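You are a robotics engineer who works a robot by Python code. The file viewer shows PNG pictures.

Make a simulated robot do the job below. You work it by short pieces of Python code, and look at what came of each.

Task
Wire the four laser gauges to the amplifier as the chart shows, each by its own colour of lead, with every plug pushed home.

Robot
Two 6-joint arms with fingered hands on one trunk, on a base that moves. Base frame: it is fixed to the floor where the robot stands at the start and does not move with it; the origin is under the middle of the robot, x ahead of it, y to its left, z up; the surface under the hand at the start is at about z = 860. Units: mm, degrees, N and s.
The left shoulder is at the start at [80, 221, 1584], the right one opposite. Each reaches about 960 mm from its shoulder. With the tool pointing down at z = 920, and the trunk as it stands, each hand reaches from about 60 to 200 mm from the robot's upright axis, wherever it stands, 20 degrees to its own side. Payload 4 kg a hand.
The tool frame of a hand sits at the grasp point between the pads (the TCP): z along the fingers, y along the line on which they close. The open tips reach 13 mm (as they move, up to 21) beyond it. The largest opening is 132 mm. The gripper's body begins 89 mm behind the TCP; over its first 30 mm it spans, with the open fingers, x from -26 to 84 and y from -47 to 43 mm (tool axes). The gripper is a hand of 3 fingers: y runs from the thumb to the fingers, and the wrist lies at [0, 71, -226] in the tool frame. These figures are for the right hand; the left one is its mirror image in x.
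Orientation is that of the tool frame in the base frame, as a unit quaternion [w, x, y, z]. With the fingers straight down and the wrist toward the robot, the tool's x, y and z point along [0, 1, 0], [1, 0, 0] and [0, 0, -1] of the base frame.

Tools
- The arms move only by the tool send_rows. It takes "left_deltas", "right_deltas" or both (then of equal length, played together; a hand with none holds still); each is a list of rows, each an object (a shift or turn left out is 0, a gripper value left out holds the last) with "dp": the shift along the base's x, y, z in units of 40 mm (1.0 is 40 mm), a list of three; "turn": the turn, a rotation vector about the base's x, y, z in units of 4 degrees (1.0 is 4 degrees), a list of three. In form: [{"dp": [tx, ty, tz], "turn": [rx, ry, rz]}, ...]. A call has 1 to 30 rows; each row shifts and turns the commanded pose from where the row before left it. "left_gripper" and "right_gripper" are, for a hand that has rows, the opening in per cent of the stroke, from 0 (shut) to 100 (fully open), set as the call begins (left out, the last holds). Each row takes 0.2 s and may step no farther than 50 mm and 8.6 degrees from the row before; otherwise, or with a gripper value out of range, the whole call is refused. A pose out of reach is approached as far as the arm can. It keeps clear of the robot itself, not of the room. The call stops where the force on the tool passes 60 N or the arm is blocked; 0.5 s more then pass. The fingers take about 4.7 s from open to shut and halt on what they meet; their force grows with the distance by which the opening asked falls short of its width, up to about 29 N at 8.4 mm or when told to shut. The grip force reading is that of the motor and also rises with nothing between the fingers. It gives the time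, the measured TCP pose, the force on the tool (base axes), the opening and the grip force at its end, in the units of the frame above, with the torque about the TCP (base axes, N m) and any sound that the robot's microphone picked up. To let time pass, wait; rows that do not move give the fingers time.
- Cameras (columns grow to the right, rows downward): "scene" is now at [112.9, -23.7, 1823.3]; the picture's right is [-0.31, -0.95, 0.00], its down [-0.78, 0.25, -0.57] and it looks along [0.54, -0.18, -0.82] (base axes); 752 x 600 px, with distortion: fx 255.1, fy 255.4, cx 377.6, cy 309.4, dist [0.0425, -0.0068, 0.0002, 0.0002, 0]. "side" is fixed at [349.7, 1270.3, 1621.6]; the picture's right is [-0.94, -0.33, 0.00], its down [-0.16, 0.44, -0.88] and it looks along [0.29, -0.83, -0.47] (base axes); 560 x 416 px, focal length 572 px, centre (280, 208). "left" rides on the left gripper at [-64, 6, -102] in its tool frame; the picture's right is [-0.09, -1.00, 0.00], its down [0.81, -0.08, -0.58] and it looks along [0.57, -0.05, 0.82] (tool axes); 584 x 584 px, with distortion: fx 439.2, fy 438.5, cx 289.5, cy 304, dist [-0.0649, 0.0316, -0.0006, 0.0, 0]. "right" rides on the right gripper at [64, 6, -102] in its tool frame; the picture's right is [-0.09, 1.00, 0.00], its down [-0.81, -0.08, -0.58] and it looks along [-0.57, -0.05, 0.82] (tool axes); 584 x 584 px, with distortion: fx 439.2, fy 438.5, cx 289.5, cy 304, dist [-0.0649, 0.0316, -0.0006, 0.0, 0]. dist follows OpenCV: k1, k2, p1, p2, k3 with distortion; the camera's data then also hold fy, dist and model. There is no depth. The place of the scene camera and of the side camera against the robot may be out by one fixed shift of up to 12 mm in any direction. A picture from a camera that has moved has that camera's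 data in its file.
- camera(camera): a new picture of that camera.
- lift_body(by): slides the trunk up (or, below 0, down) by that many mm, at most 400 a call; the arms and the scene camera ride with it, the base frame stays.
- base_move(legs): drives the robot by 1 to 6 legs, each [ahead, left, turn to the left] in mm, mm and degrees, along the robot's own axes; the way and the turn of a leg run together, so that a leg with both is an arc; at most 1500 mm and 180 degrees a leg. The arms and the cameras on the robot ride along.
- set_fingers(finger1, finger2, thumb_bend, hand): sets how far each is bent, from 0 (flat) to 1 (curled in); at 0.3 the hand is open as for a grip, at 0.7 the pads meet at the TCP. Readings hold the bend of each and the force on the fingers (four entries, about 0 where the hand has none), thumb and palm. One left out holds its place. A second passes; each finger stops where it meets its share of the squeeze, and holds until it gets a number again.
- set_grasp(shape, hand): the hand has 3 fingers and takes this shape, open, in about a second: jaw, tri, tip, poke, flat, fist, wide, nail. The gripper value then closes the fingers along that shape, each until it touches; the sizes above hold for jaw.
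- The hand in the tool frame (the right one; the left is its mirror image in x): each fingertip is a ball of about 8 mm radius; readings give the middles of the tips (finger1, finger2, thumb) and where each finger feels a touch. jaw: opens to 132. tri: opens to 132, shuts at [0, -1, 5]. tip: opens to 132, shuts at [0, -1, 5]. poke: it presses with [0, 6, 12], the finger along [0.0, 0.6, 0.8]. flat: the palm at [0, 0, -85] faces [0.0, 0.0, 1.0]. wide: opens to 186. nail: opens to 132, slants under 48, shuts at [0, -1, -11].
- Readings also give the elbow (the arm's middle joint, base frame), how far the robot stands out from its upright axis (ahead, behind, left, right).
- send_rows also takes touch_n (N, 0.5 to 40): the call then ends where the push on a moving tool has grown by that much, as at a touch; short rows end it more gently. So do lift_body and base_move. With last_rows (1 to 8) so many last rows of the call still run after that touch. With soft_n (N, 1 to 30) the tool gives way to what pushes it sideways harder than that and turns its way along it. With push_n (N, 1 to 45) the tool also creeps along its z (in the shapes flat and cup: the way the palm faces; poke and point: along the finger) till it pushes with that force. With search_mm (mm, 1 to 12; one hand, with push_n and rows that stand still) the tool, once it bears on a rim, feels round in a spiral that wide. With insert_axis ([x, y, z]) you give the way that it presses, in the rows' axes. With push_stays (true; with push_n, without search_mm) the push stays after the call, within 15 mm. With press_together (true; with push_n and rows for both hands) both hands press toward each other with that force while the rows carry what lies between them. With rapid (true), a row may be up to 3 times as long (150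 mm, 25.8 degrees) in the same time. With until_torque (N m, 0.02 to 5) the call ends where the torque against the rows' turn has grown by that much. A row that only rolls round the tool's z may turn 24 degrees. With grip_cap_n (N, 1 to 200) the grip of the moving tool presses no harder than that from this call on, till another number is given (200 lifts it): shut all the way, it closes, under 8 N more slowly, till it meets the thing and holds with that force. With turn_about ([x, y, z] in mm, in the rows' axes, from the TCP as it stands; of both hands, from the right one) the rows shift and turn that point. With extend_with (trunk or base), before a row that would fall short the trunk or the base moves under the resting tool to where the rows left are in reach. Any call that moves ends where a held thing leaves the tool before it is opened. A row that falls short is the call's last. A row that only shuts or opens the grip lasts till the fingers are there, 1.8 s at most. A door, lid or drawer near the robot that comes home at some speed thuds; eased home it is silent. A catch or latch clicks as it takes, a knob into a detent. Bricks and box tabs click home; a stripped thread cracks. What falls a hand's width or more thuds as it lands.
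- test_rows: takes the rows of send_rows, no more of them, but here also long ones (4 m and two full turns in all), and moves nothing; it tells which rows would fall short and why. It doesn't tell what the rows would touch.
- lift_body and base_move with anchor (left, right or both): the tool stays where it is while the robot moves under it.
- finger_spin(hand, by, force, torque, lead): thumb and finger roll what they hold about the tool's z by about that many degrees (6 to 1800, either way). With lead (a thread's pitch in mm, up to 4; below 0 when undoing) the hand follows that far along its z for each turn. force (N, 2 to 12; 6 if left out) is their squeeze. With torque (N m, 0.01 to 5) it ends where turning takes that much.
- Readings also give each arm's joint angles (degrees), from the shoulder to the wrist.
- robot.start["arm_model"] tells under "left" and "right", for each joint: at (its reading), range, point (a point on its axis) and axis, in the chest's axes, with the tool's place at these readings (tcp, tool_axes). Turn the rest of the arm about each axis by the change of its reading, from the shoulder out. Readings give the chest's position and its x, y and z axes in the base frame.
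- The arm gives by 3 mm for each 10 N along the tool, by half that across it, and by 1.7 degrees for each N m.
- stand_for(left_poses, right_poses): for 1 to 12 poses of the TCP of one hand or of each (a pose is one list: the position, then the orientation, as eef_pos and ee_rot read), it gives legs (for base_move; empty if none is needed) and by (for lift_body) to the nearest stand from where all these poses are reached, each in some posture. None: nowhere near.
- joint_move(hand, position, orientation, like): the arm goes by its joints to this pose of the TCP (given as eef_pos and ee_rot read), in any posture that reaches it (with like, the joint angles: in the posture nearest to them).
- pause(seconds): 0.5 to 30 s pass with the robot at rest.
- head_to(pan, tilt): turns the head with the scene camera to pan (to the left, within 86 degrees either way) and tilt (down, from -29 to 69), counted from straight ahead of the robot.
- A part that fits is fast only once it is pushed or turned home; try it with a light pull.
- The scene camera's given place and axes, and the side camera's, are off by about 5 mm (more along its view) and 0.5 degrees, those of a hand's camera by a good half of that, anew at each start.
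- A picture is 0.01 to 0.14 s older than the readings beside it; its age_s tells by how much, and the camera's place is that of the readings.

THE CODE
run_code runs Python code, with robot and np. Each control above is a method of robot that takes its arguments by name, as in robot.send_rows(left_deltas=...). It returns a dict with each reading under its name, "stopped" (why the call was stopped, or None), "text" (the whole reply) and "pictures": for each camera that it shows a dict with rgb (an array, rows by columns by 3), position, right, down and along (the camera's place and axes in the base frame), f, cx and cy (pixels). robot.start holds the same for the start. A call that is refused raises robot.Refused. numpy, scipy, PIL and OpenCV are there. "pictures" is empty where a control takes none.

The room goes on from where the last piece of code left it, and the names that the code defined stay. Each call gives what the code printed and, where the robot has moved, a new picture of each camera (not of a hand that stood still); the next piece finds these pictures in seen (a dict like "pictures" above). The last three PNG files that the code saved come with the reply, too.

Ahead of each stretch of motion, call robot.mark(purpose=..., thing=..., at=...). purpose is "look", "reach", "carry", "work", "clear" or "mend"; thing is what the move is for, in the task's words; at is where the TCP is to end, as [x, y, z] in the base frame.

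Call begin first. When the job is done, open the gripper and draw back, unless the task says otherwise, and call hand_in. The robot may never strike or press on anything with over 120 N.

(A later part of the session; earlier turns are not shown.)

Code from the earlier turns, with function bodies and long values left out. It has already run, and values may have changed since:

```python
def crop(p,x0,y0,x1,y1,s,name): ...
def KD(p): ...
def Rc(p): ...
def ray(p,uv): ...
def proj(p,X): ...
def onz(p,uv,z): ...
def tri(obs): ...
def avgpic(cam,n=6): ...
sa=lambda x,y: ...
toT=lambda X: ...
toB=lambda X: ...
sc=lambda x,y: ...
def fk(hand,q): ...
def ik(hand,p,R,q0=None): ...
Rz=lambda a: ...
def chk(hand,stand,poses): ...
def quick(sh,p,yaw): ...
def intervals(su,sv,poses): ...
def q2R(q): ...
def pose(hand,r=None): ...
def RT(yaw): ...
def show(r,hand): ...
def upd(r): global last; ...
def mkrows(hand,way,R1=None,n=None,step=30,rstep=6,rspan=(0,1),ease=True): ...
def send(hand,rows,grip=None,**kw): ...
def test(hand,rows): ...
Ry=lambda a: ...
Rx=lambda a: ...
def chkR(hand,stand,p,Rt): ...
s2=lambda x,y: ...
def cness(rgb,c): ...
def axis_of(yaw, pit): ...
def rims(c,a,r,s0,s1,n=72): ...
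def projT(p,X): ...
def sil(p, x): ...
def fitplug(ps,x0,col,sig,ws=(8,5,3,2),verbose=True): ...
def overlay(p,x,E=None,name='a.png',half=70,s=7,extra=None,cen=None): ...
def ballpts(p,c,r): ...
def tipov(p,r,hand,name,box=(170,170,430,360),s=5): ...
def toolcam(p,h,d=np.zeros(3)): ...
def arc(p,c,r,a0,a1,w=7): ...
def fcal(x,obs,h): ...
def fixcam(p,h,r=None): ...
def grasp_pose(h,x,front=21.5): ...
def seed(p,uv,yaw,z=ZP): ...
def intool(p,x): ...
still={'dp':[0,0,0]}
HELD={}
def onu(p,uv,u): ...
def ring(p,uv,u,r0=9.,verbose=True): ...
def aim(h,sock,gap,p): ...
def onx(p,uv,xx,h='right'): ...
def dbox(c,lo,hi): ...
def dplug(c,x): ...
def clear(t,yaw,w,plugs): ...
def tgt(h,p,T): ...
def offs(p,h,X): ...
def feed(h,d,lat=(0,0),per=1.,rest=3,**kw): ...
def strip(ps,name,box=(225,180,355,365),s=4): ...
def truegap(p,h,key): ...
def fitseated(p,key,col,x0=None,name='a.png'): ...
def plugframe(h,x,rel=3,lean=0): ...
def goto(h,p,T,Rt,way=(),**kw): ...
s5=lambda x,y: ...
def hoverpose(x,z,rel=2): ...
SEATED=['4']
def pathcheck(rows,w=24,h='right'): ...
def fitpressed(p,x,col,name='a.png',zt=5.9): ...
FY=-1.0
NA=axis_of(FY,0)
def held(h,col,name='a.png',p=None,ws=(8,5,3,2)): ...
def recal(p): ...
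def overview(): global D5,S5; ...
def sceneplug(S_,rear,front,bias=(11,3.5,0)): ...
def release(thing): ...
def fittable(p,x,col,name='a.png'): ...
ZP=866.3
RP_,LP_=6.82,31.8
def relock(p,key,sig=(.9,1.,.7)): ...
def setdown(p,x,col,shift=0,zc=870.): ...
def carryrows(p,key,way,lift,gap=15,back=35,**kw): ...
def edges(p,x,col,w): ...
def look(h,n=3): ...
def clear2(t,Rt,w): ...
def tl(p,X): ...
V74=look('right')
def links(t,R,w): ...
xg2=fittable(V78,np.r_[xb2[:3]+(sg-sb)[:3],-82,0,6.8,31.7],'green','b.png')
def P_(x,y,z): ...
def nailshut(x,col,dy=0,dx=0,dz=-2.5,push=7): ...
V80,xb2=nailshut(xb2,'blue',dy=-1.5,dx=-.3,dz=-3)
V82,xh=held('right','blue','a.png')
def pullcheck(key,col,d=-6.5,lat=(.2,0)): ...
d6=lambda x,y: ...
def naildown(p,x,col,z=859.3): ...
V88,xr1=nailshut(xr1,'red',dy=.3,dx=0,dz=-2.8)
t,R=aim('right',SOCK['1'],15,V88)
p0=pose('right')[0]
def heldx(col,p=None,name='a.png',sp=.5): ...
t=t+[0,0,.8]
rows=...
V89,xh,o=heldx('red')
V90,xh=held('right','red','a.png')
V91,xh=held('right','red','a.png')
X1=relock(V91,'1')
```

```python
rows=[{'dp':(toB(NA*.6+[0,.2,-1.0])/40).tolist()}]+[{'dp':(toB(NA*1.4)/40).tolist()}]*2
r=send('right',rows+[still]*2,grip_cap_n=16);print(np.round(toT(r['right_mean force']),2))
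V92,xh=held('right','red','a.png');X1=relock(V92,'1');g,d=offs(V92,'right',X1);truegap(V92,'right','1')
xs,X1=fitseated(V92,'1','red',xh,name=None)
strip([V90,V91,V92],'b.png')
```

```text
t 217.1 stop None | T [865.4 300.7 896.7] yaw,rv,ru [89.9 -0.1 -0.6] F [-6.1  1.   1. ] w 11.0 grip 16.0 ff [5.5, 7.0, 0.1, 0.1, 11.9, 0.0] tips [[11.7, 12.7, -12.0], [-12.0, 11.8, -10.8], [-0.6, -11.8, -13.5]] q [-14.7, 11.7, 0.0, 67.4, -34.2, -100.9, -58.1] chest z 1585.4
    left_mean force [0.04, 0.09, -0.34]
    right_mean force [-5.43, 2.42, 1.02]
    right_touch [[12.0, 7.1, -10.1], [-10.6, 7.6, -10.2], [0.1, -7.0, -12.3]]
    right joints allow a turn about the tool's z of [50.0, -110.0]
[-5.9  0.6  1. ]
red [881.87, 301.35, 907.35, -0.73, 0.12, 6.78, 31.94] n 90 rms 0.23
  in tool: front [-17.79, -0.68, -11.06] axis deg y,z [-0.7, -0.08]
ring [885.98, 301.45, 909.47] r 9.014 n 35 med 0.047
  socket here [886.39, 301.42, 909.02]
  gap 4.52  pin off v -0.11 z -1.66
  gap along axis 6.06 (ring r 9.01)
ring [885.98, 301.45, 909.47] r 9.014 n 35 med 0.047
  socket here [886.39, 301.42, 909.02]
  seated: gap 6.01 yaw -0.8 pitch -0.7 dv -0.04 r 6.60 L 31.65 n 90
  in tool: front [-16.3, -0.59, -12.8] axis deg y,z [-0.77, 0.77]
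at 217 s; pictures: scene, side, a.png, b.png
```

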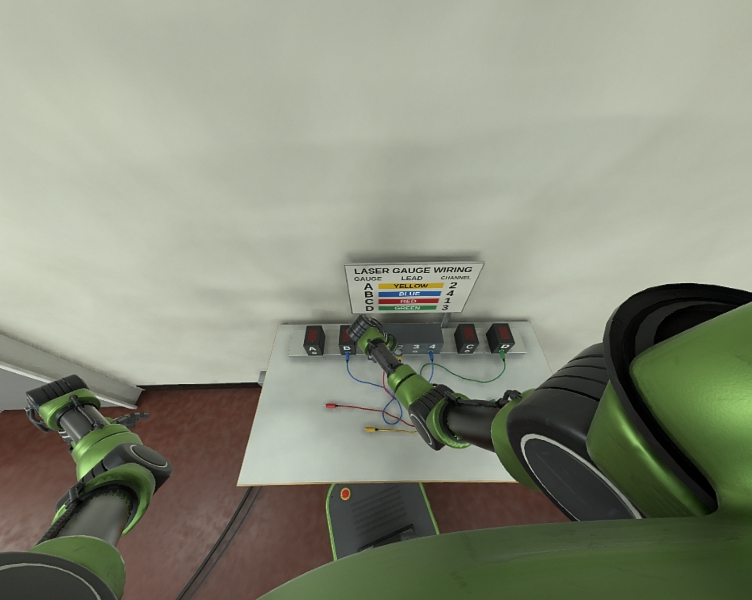

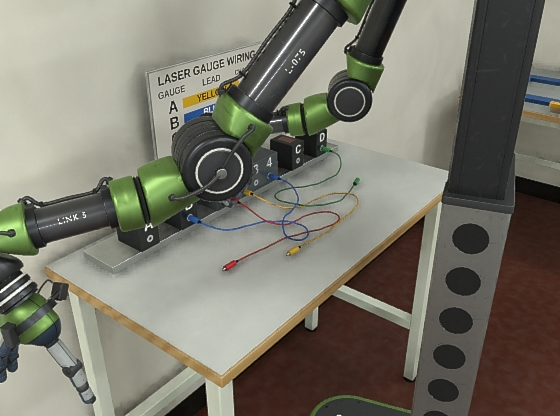

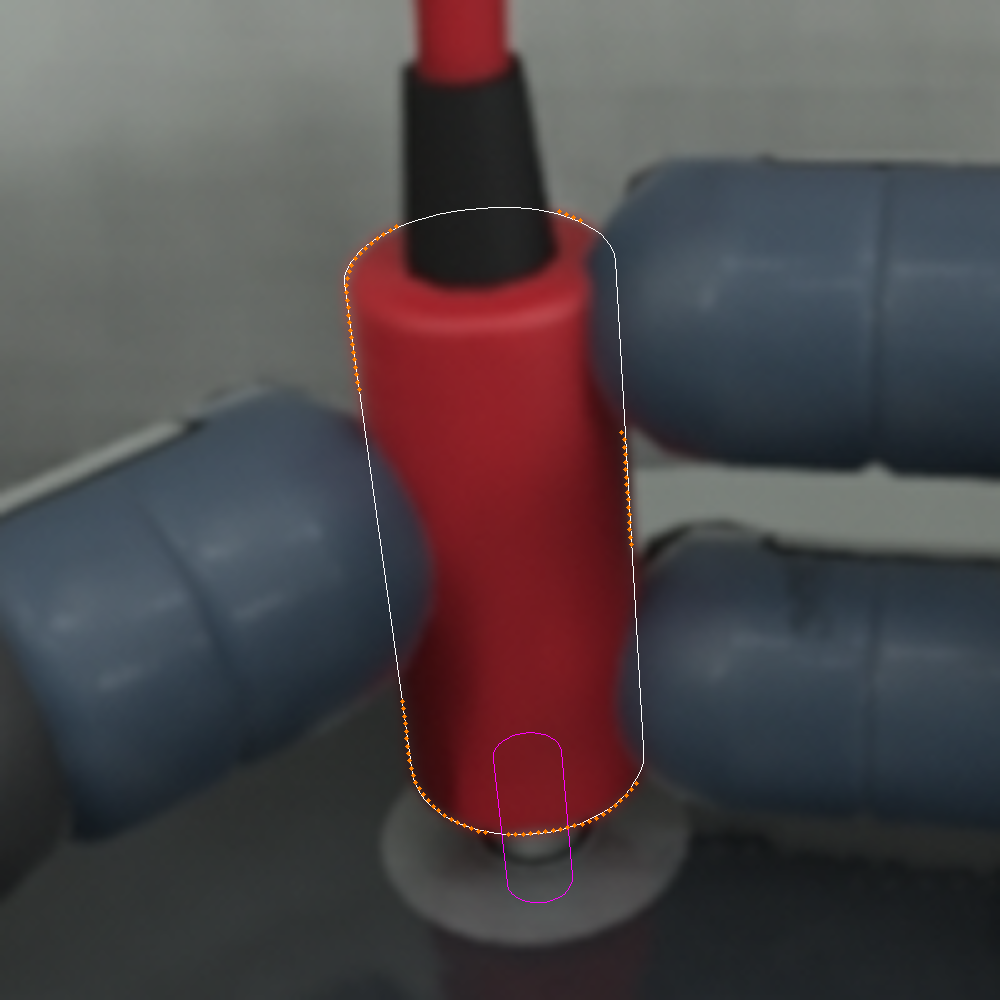

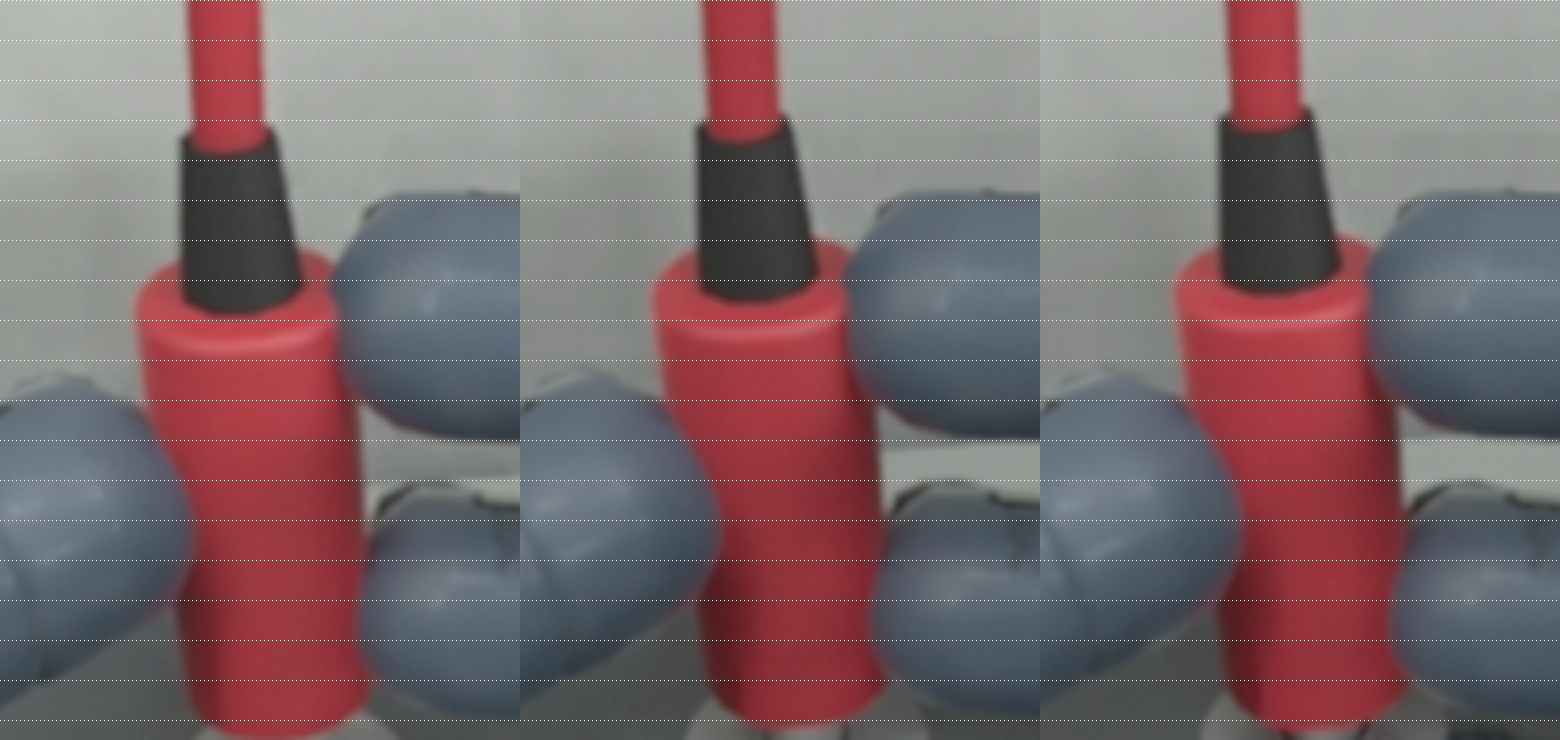

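```python
r=feed('right',1.5,per=1.5,rest=1)
rows=[still]+[{'dp':(toB(-NA*3.4+[0,-.3,-1.0])/40).tolist()}]*2+[still]
r=send('right',rows,grip=19)
V93=look('right')
xs,X1=fitseated(V93,'1','red',np.r_[X1-5*NA,FY,2,6.8,31.7])
x,E=fitplug([V93],np.r_[xs[:5],6.82,31.8],'red',[20,20,20,10,10,.3,.05],ws=(5,3,2));intool(V93,x)
strip([V74,V93],'b.png')
```

```text
t 217.7 stop None | T [864.8 302.  896.3] yaw,rv,ru [90.1 -0.1 -0.6] F [-8.7  1.1 -0.5] w 10.9 grip 16.1 ff [5.5, 7.2, 0.1, 0.0, 11.7, 0.1] tips [[11.7, 12.7, -12.0], [-12.0, 11.8, -10.8], [-0.6, -11.8, -13.5]] q [-14.7, 11.9, 0.0, 67.2, -34.2, -100.9, -58.2] chest z 1585.4
    right_touch [[12.0, 6.9, -9.6], [-11.0, 6.1, -11.4], [0.0, -6.6, -12.4]]
    right joints allow a turn about the tool's z of [50.0, -100.0]
t 220.6 stop None | T [861.2 301.5 895.7] yaw,rv,ru [89.9 -0.1 -0.5] F [-0.1  0.1 -0.6] w 19.0 grip 0.1 ff [0.0, 0.0, 0.0, 0.0, 0.1, 0.0] tips [[11.9, 17.7, -11.4], [-11.9, 17.3, -10.7], [-0.1, -17.9, -11.6]] q [-15.0, 11.1, 0.0, 68.1, -34.1, -101.1, -57.9] chest z 1584.2
    right joints allow a turn about the tool's z of [50.0, -110.0]
ring [885.98, 301.35, 908.87] r 9.021 n 41 med 0.047
  socket here [886.12, 301.34, 908.73]
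  seated: gap 5.37 yaw -1.1 pitch 0.4 dv 0.11 r 6.70 L 31.63 n 192
  in tool: front [-19.69, -0.17, -13.7] axis deg y,z [-1.07, -0.28]
red [882.85, 301.41, 906.51, -0.89, 3.29, 6.94, 31.8] n 192 rms 0.22
  in tool: front [-21.79, -0.29, -11.54] axis deg y,z [-0.91, -3.19]
at 221 s; pictures: scene, right, side, a.png, b.png
```

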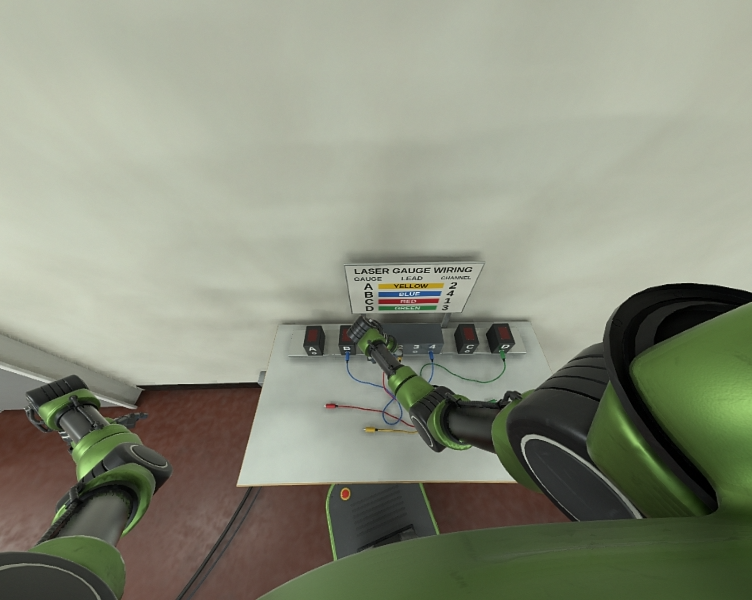

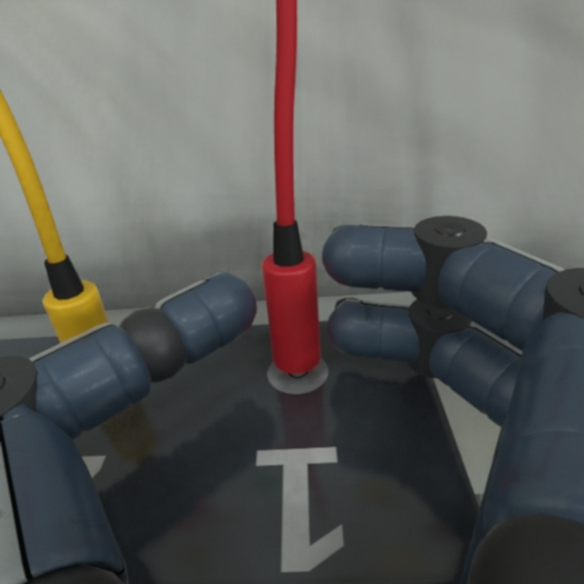

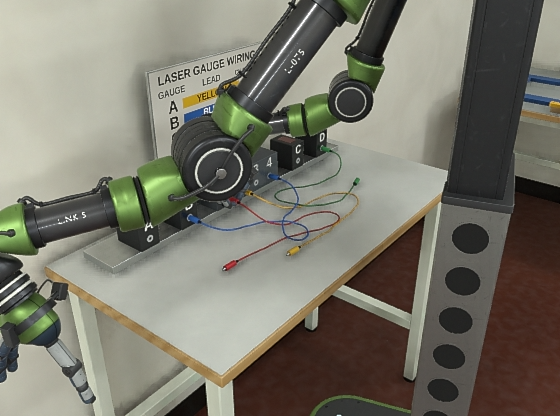

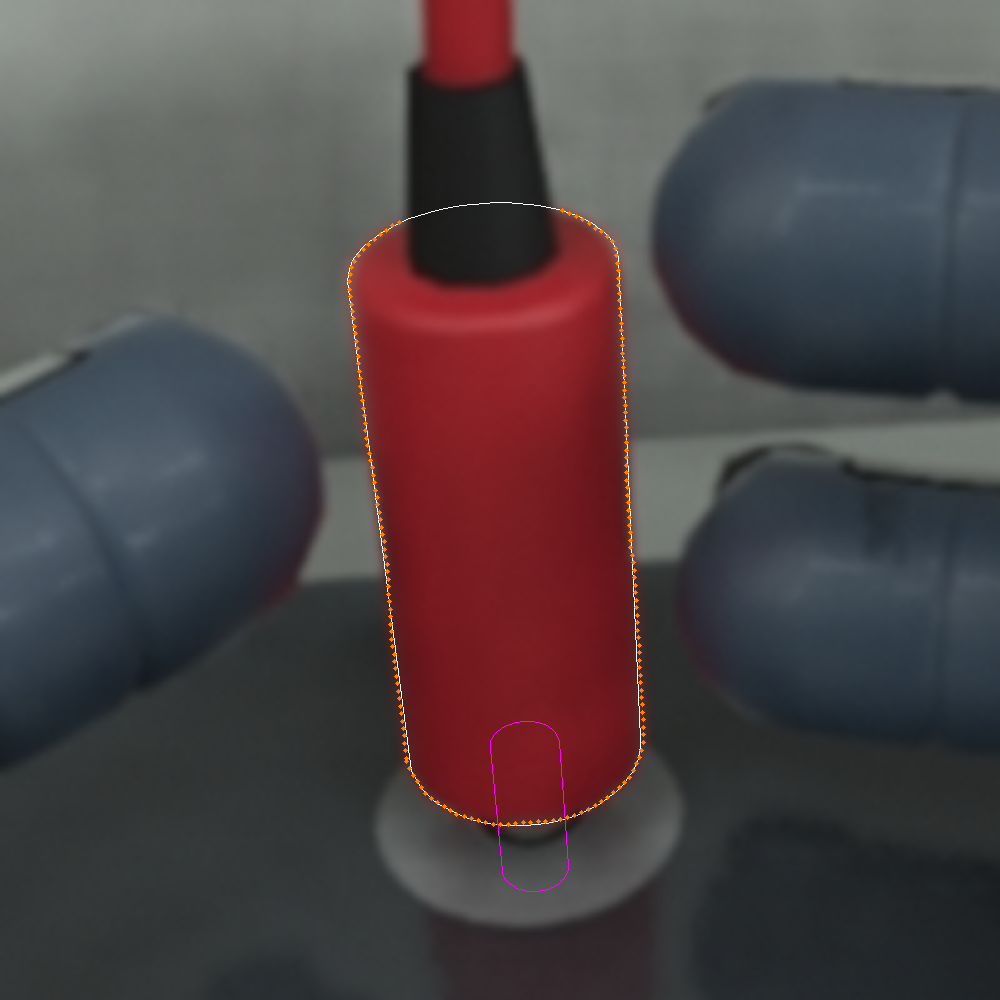

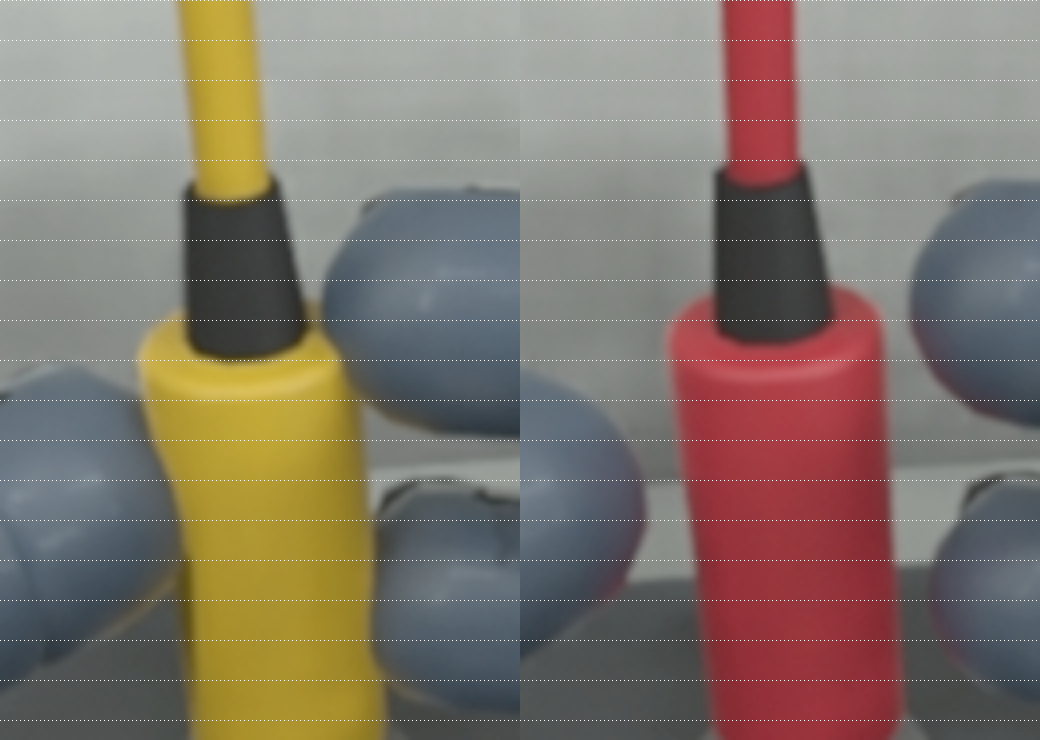

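```python
r=send('right',[{'dp':[0,0,-1.0/40]}])
r=send('right',[still]*2,grip=0,grip_cap_n=13)
V94=look('right')
xs,X1=fitseated(V94,'1','red',xs)
strip([V74,V94],'b.png')
```

```text
t 221.1 stop None | T [859.7 301.1 893.8] yaw,rv,ru [89.9 -0.1 -0.5] F [-0.8  0.1  0.1] w 19.0 grip 0.1 ff [0.1, 0.0, 0.0, 0.0, 0.0, 0.0] tips [[11.9, 17.7, -11.4], [-11.9, 17.3, -10.7], [-0.1, -17.9, -11.6]] q [-15.0, 11.1, 0.0, 67.8, -34.0, -100.9, -57.7] chest z 1584.2
    right joints allow a turn about the tool's z of [50.0, -110.0]
t 222.4 stop None | T [859.4 301.  893.7] yaw,rv,ru [90.1 -0.1 -0.5] F [-0.5  0.4  0.3] w 10.6 grip 13.1 ff [5.3, 5.6, 0.0, 0.0, 10.4, 0.0] tips [[11.6, 13.0, -11.6], [-11.9, 12.7, -11.1], [0.6, -13.5, -12.6]] q [-15.0, 11.1, 0.0, 67.8, -34.0, -100.8, -57.8] chest z 1584.2
    left_mean force [-0.11, 0.03, 0.22]
    right_mean force [-0.31, 0.45, 0.05]
    right_touch [[9.5, 6.8, -12.2], [-11.4, 6.5, -11.1], [-0.6, -7.8, -13.6]]
    right joints allow a turn about the tool's z of [50.0, -110.0]
ring [885.98, 301.32, 907.36] r 9.129 n 40 med 0.045
  socket here [885.13, 301.38, 908.22]
  seated: gap 4.97 yaw -0.8 pitch 1.8 dv 0.15 r 6.67 L 31.65 n 94
  in tool: front [-21.14, -0.38, -15.0] axis deg y,z [-0.88, -1.75]
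at 222 s; pictures: scene, right, side, a.png, b.png
```

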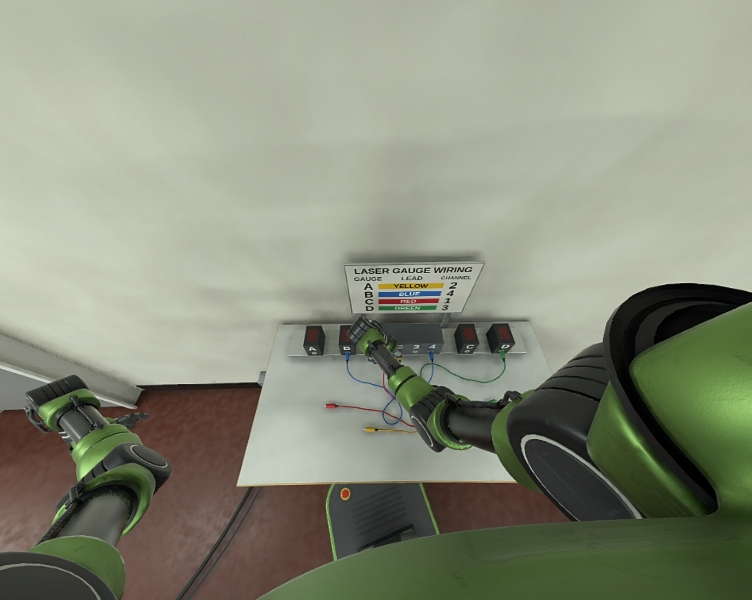

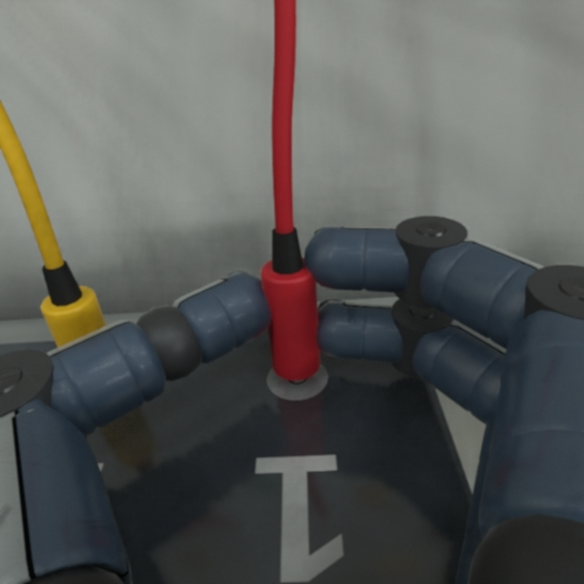

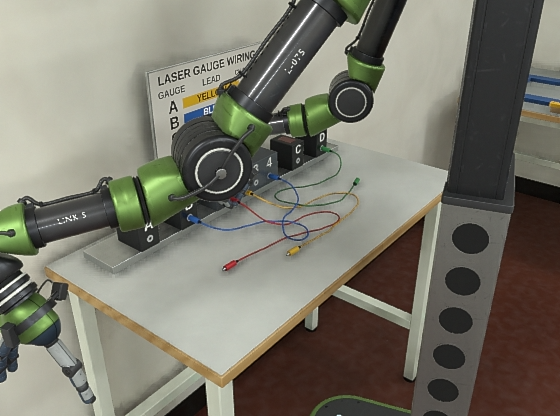

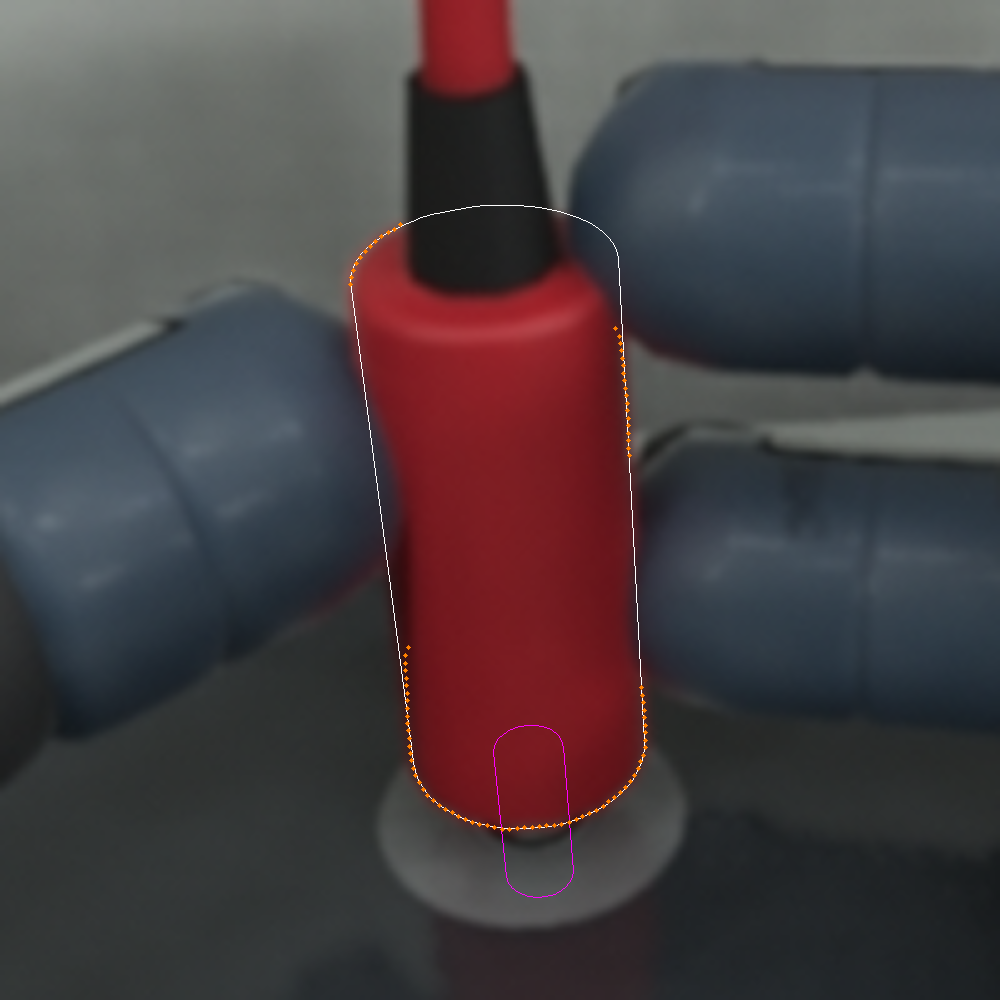

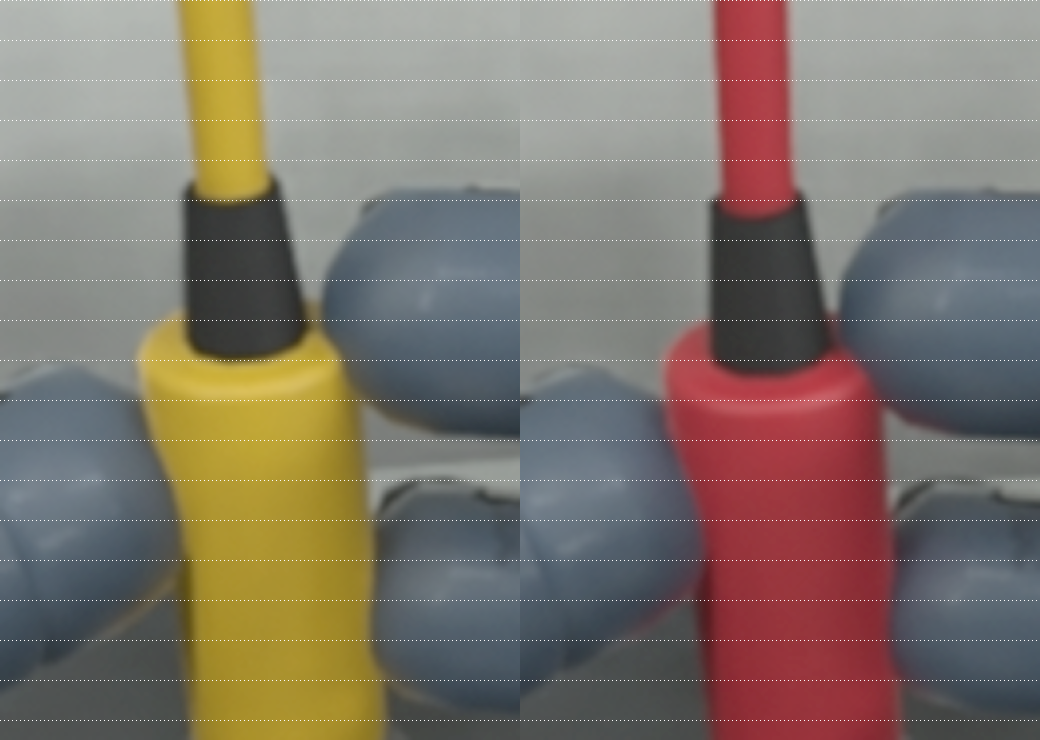

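```python
r=feed('right',9.5,lat=(.3,.9),per=1.6,rest=2,grip_cap_n=16)
V95=look('right');xs,X1=fitseated(V95,'1','red')
if 'snap' in str(r.get('heard')): V96=pullcheck('1','red',d=-7,lat=(-.2,-.3))
```

```text
t 224.1 stop None | T [866.6 302.6 894.4] yaw,rv,ru [90.1  0.  -0.6] F [-11.2   0.7   0.3] w 10.5 grip 16.4 ff [7.7, 7.1, 0.0, 0.0, 12.9, 0.0] tips [[11.6, 13.0, -11.6], [-11.9, 12.7, -11.1], [0.6, -13.5, -12.6]] q [-14.5, 12.3, 0.0, 66.1, -34.2, -100.3, -58.1] chest z 1583.9
    left_mean force [-0.02, -0.21, -0.66]
    right_mean force [-9.57, 4.43, 0.2]
    right_touch [[9.8, 6.5, -11.6], [-10.9, 6.8, -10.5], [0.2, -6.6, -12.6]]
    right joints allow a turn about the tool's z of [240.0, -100.0]
    heard snap
  mean F (bench) [-10.47, 1.26, 0.2]
ring [885.98, 302.15, 909.19] r 9.027 n 34 med 0.028
  socket here [886.24, 302.13, 908.91]
  seated: gap 0.13 yaw -0.4 pitch -0.2 dv 0.08 r 6.62 L 31.64 n 87
  in tool: front [-19.71, -0.16, -15.53] axis deg y,z [-0.42, 0.16]
t 225.2 stop None | T [864.2 301.4 895.2] yaw,rv,ru [89.9 -0.1 -0.5] F [ 4.7  0.5 -1.2] w 10.5 grip 15.8 ff [6.2, 6.2, 0.0, 0.1, 12.4, 0.1] tips [[12.4, 11.8, -11.0], [-11.9, 12.7, -11.1], [0.6, -13.5, -12.6]] q [-14.8, 11.6, 0.0, 67.5, -34.1, -100.8, -58.0] chest z 1582.1
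    left_mean force [-0.41, 0.12, -0.3]
    right_mean force [2.67, -0.64, -1.43]
    right_touch [[8.6, 6.6, -12.0], [-10.8, 6.4, -10.4], [-0.1, -7.5, -13.7]]
    right joints allow a turn about the tool's z of [50.0, -110.0]
  mean F (bench) [2.74, 0.22, -1.43]
ring [885.98, 301.09, 908.26] r 9.111 n 36 med 0.042
  socket here [885.58, 301.12, 908.69]
  seated: gap -0.13 yaw -0.9 pitch -1.5 dv 0.10 r 6.65 L 31.64 n 100
  in tool: front [-21.24, -0.33, -14.11] axis deg y,z [-0.88, 1.52]
t 226.8 stop None | T [864.  302.1 895. ] yaw,rv,ru [89.9 -0.1 -0.5] F [-0.8  0.4 -0.6] w 21.7 grip 0.0 ff [0.0, 0.0, 0.0, 0.0, 0.0, 0.0] tips [[11.9, 17.7, -10.6], [-11.8, 19.1, -10.9], [0.2, -19.6, -11.8]] q [-14.8, 11.7, 0.0, 67.4, -34.1, -100.8, -58.0] chest z 1583.3
    left_mean force [-0.17, -0.11, -0.21]
    right_mean force [1.04, -0.55, -0.32]
    right joints allow a turn about the tool's z of [50.0, -110.0]
ring [885.98, 301.31, 908.35] r 9.025 n 41 med 0.047
  socket here [885.89, 301.31, 908.45]
  seated: gap 0.25 yaw -1.4 pitch -2.7 dv 0.09 r 6.74 L 31.64 n 189
  in tool: front [-21.54, -0.63, -13.78] axis deg y,z [-1.3, 2.73]
at 227 s; pictures: scene, right, side, c.png, a.png, b.png
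```

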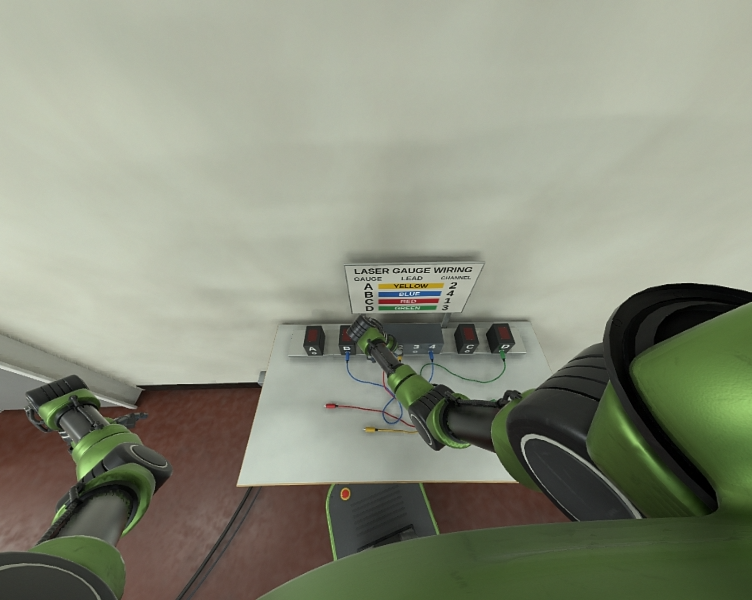

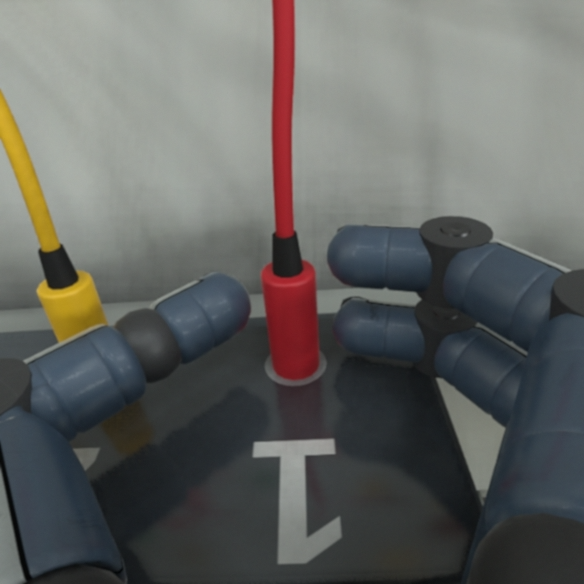

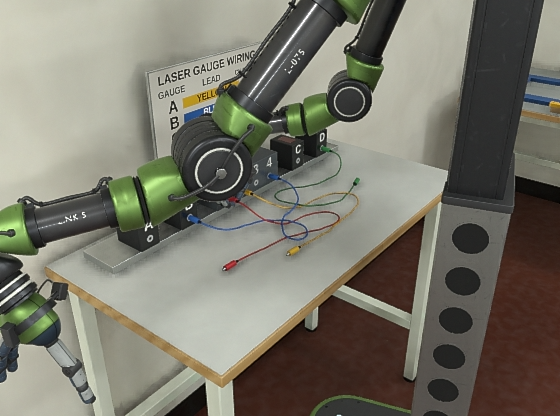

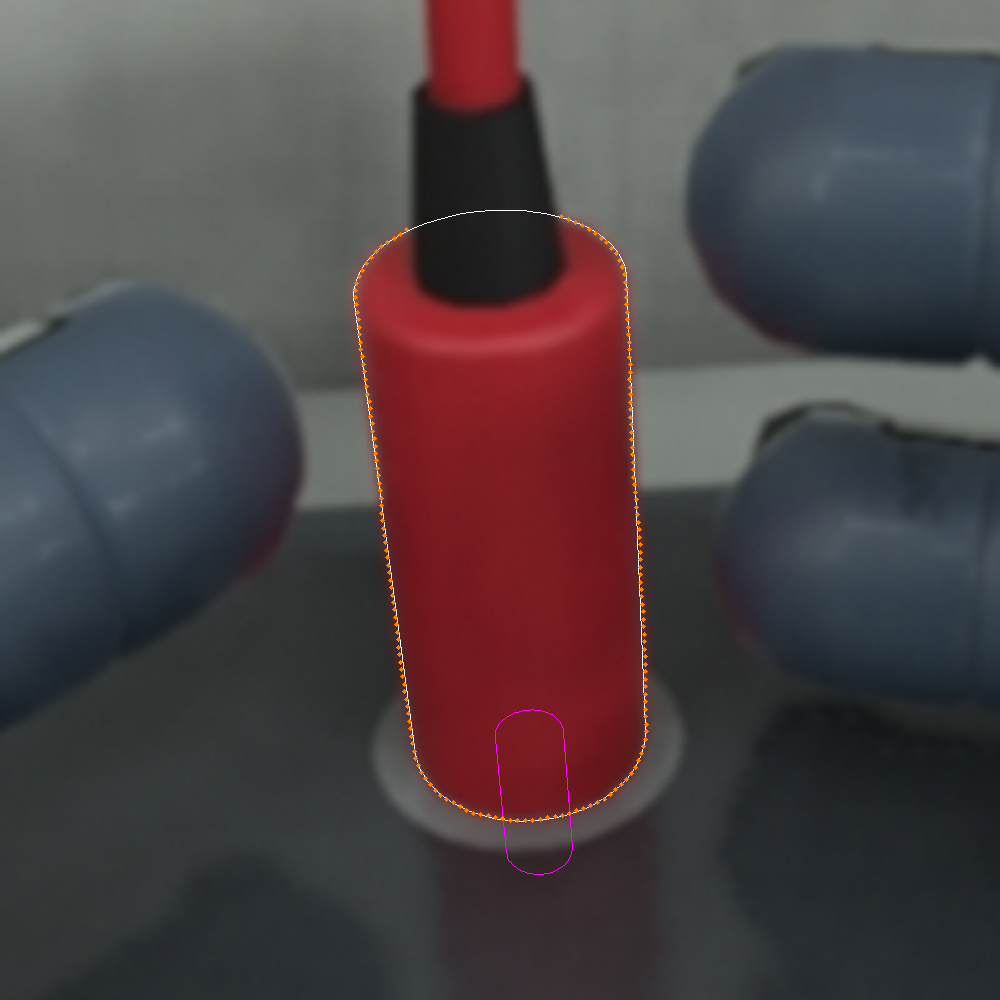

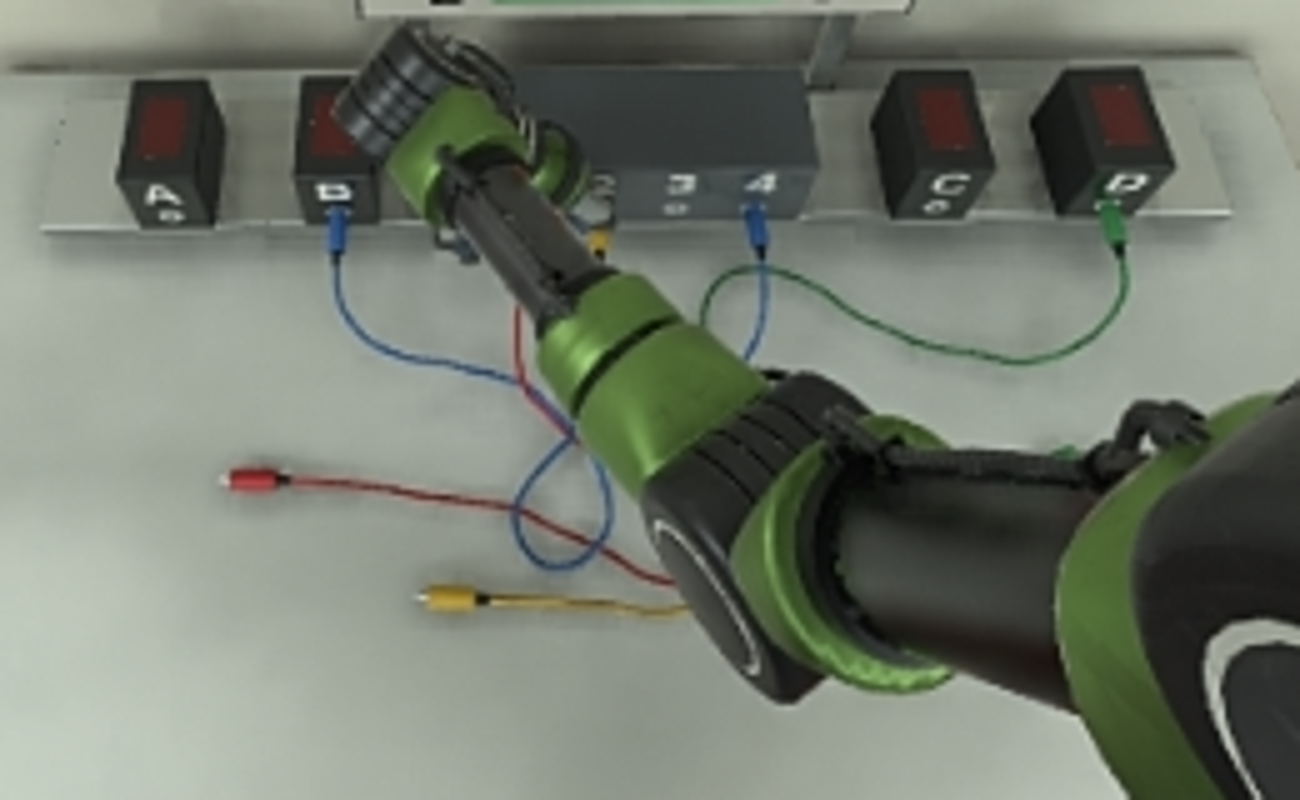

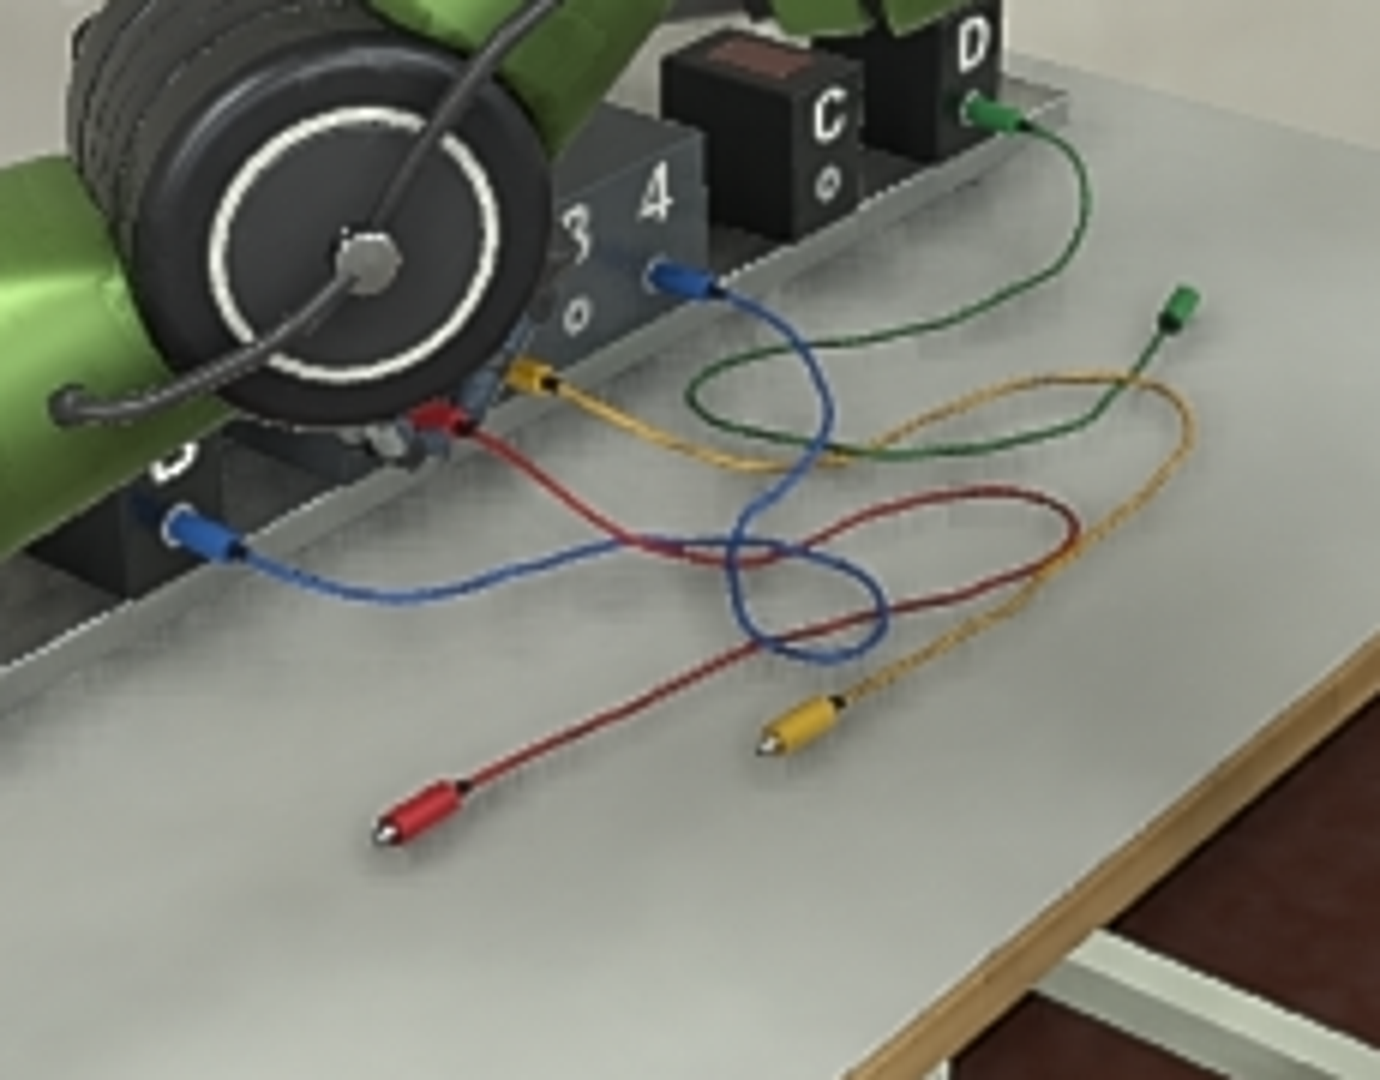

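```python
print(SEATED)
xg2=fittable(V80,xg2,'green','c.png')
g,yaw=hoverpose(np.r_[707.5,-84,ZP,-78,0,7,32],880,rel=0);p0=pose('right')[0]
rows=mkrows('right',[p0+toB([-14,0,38]),toB([790,170,940]),toB([715,-35,912]),toB(g)],RT(yaw),rspan=(.15,.9),n=20)
print(g,yaw,max(np.linalg.norm(r_['turn'])*4 for r_ in rows),max(np.linalg.norm(r_['dp'])*40 for r_ in rows));pathcheck(rows,22);test('right',rows)
```

```text
['4', 'D', '2', 'B', '1']
green [707.29, -85.1, 866.3, -80.01, -0.0, 6.99, 31.92] n 144 rms 0.21
  in tool: front [-5.7, -36.29, -9.91] axis deg y,z [-3.58, 0.21]
[703.1 -63.5 880. ] 12.0 7.768292552333456 32.73566871657798
clear boxes [ -3   0   6  14  24  30  37  44  50  55  61  67  77  83  90  97 103 107 110 111] 
 plugs [  2   5  14  18  25  32  34  46  64  56  54  67  86 104 125 130 119 112 109 107]
every row is in reach
right fingertips at the last pose, as now bent (base frame): [[669.0, -268.0, 890.0], [667.0, -291.0, 890.0], [630.0, -275.0, 891.0]]
at 227 s; pictures: scene, side, c.png
```

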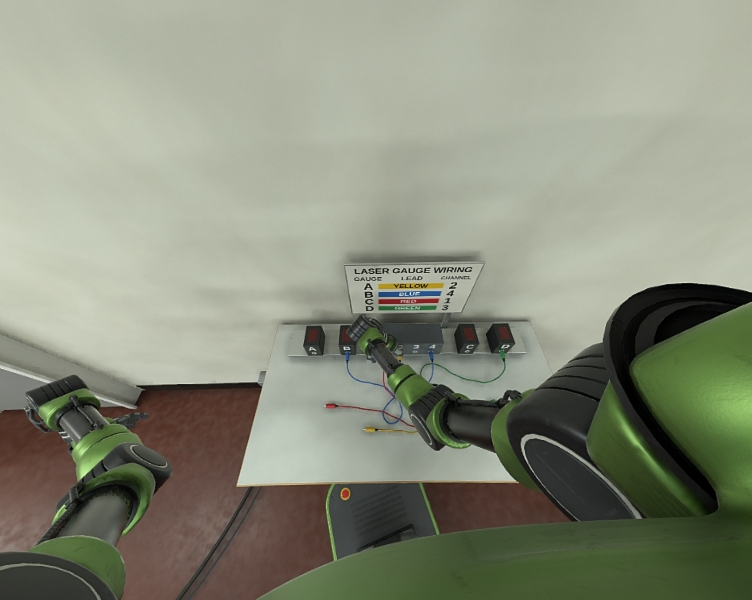

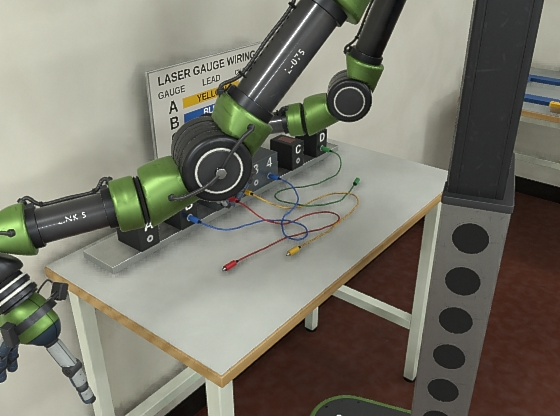

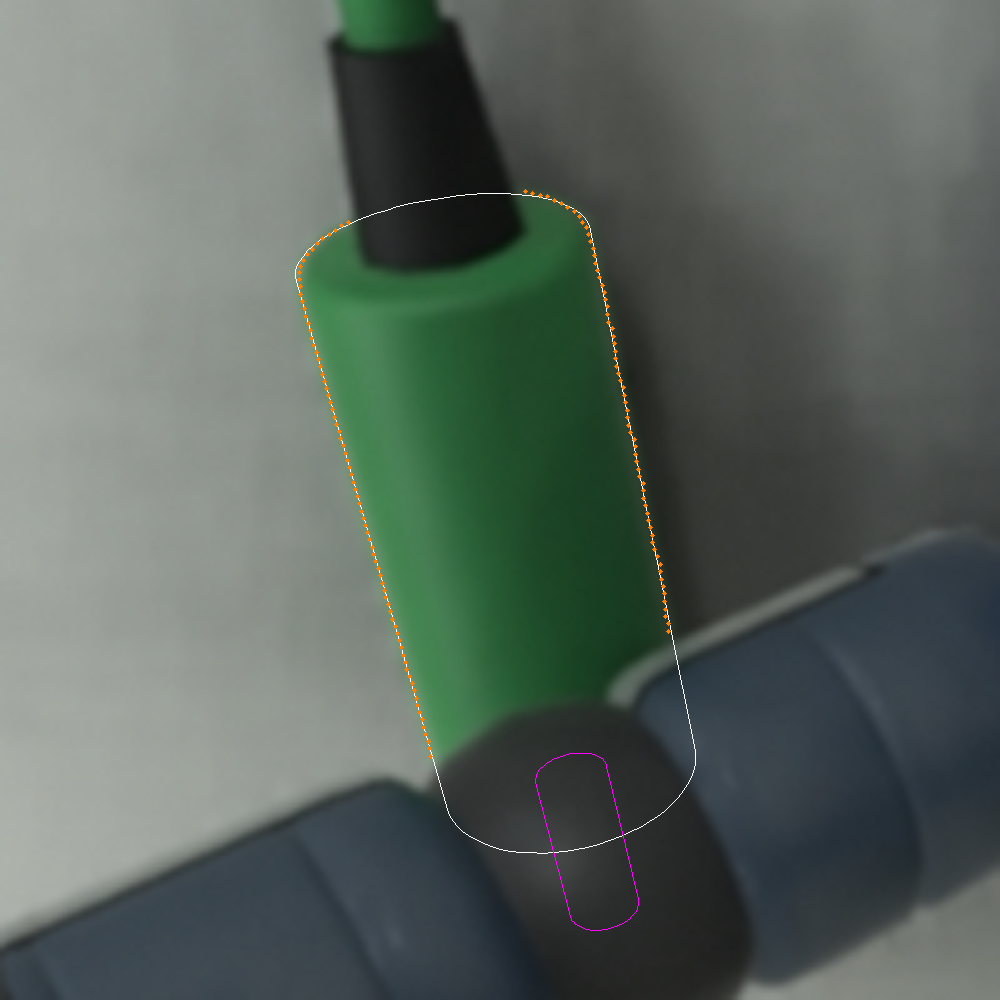

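```python
robot.mark(purpose='reach',thing='green plug',at=toB(hoverpose(xg2,857)[0]).tolist())
r=send('right',rows+[still])
V97=look('right');xg2=fittable(V97,xg2,'green','a.png')
```

```text
t 231.8 stop None | T [703.3 -64.  879.5] yaw,rv,ru [11.8 -0.1 -0.2] F [ 0.1 -0.3 -0.3] w 21.9 grip 0.0 ff [0.0, 0.0, 0.0, 0.0, 0.0, 0.1] tips [[11.9, 17.7, -10.6], [-11.8, 19.1, -10.9], [0.2, -19.6, -11.8]] q [50.8, -3.8, 0.0, 83.0, -28.5, -107.1, -47.1] chest z 1583.9
    right joints allow a turn about the tool's z of [20.0, -120.0]
green [705.18, -86.28, 866.3, -75.03, -0.0, 6.97, 31.95] n 167 rms 0.18
  in tool: front [-23.19, -2.64, 12.72] axis deg y,z [3.26, 0.14]
at 232 s; pictures: scene, right, side, a.png
```

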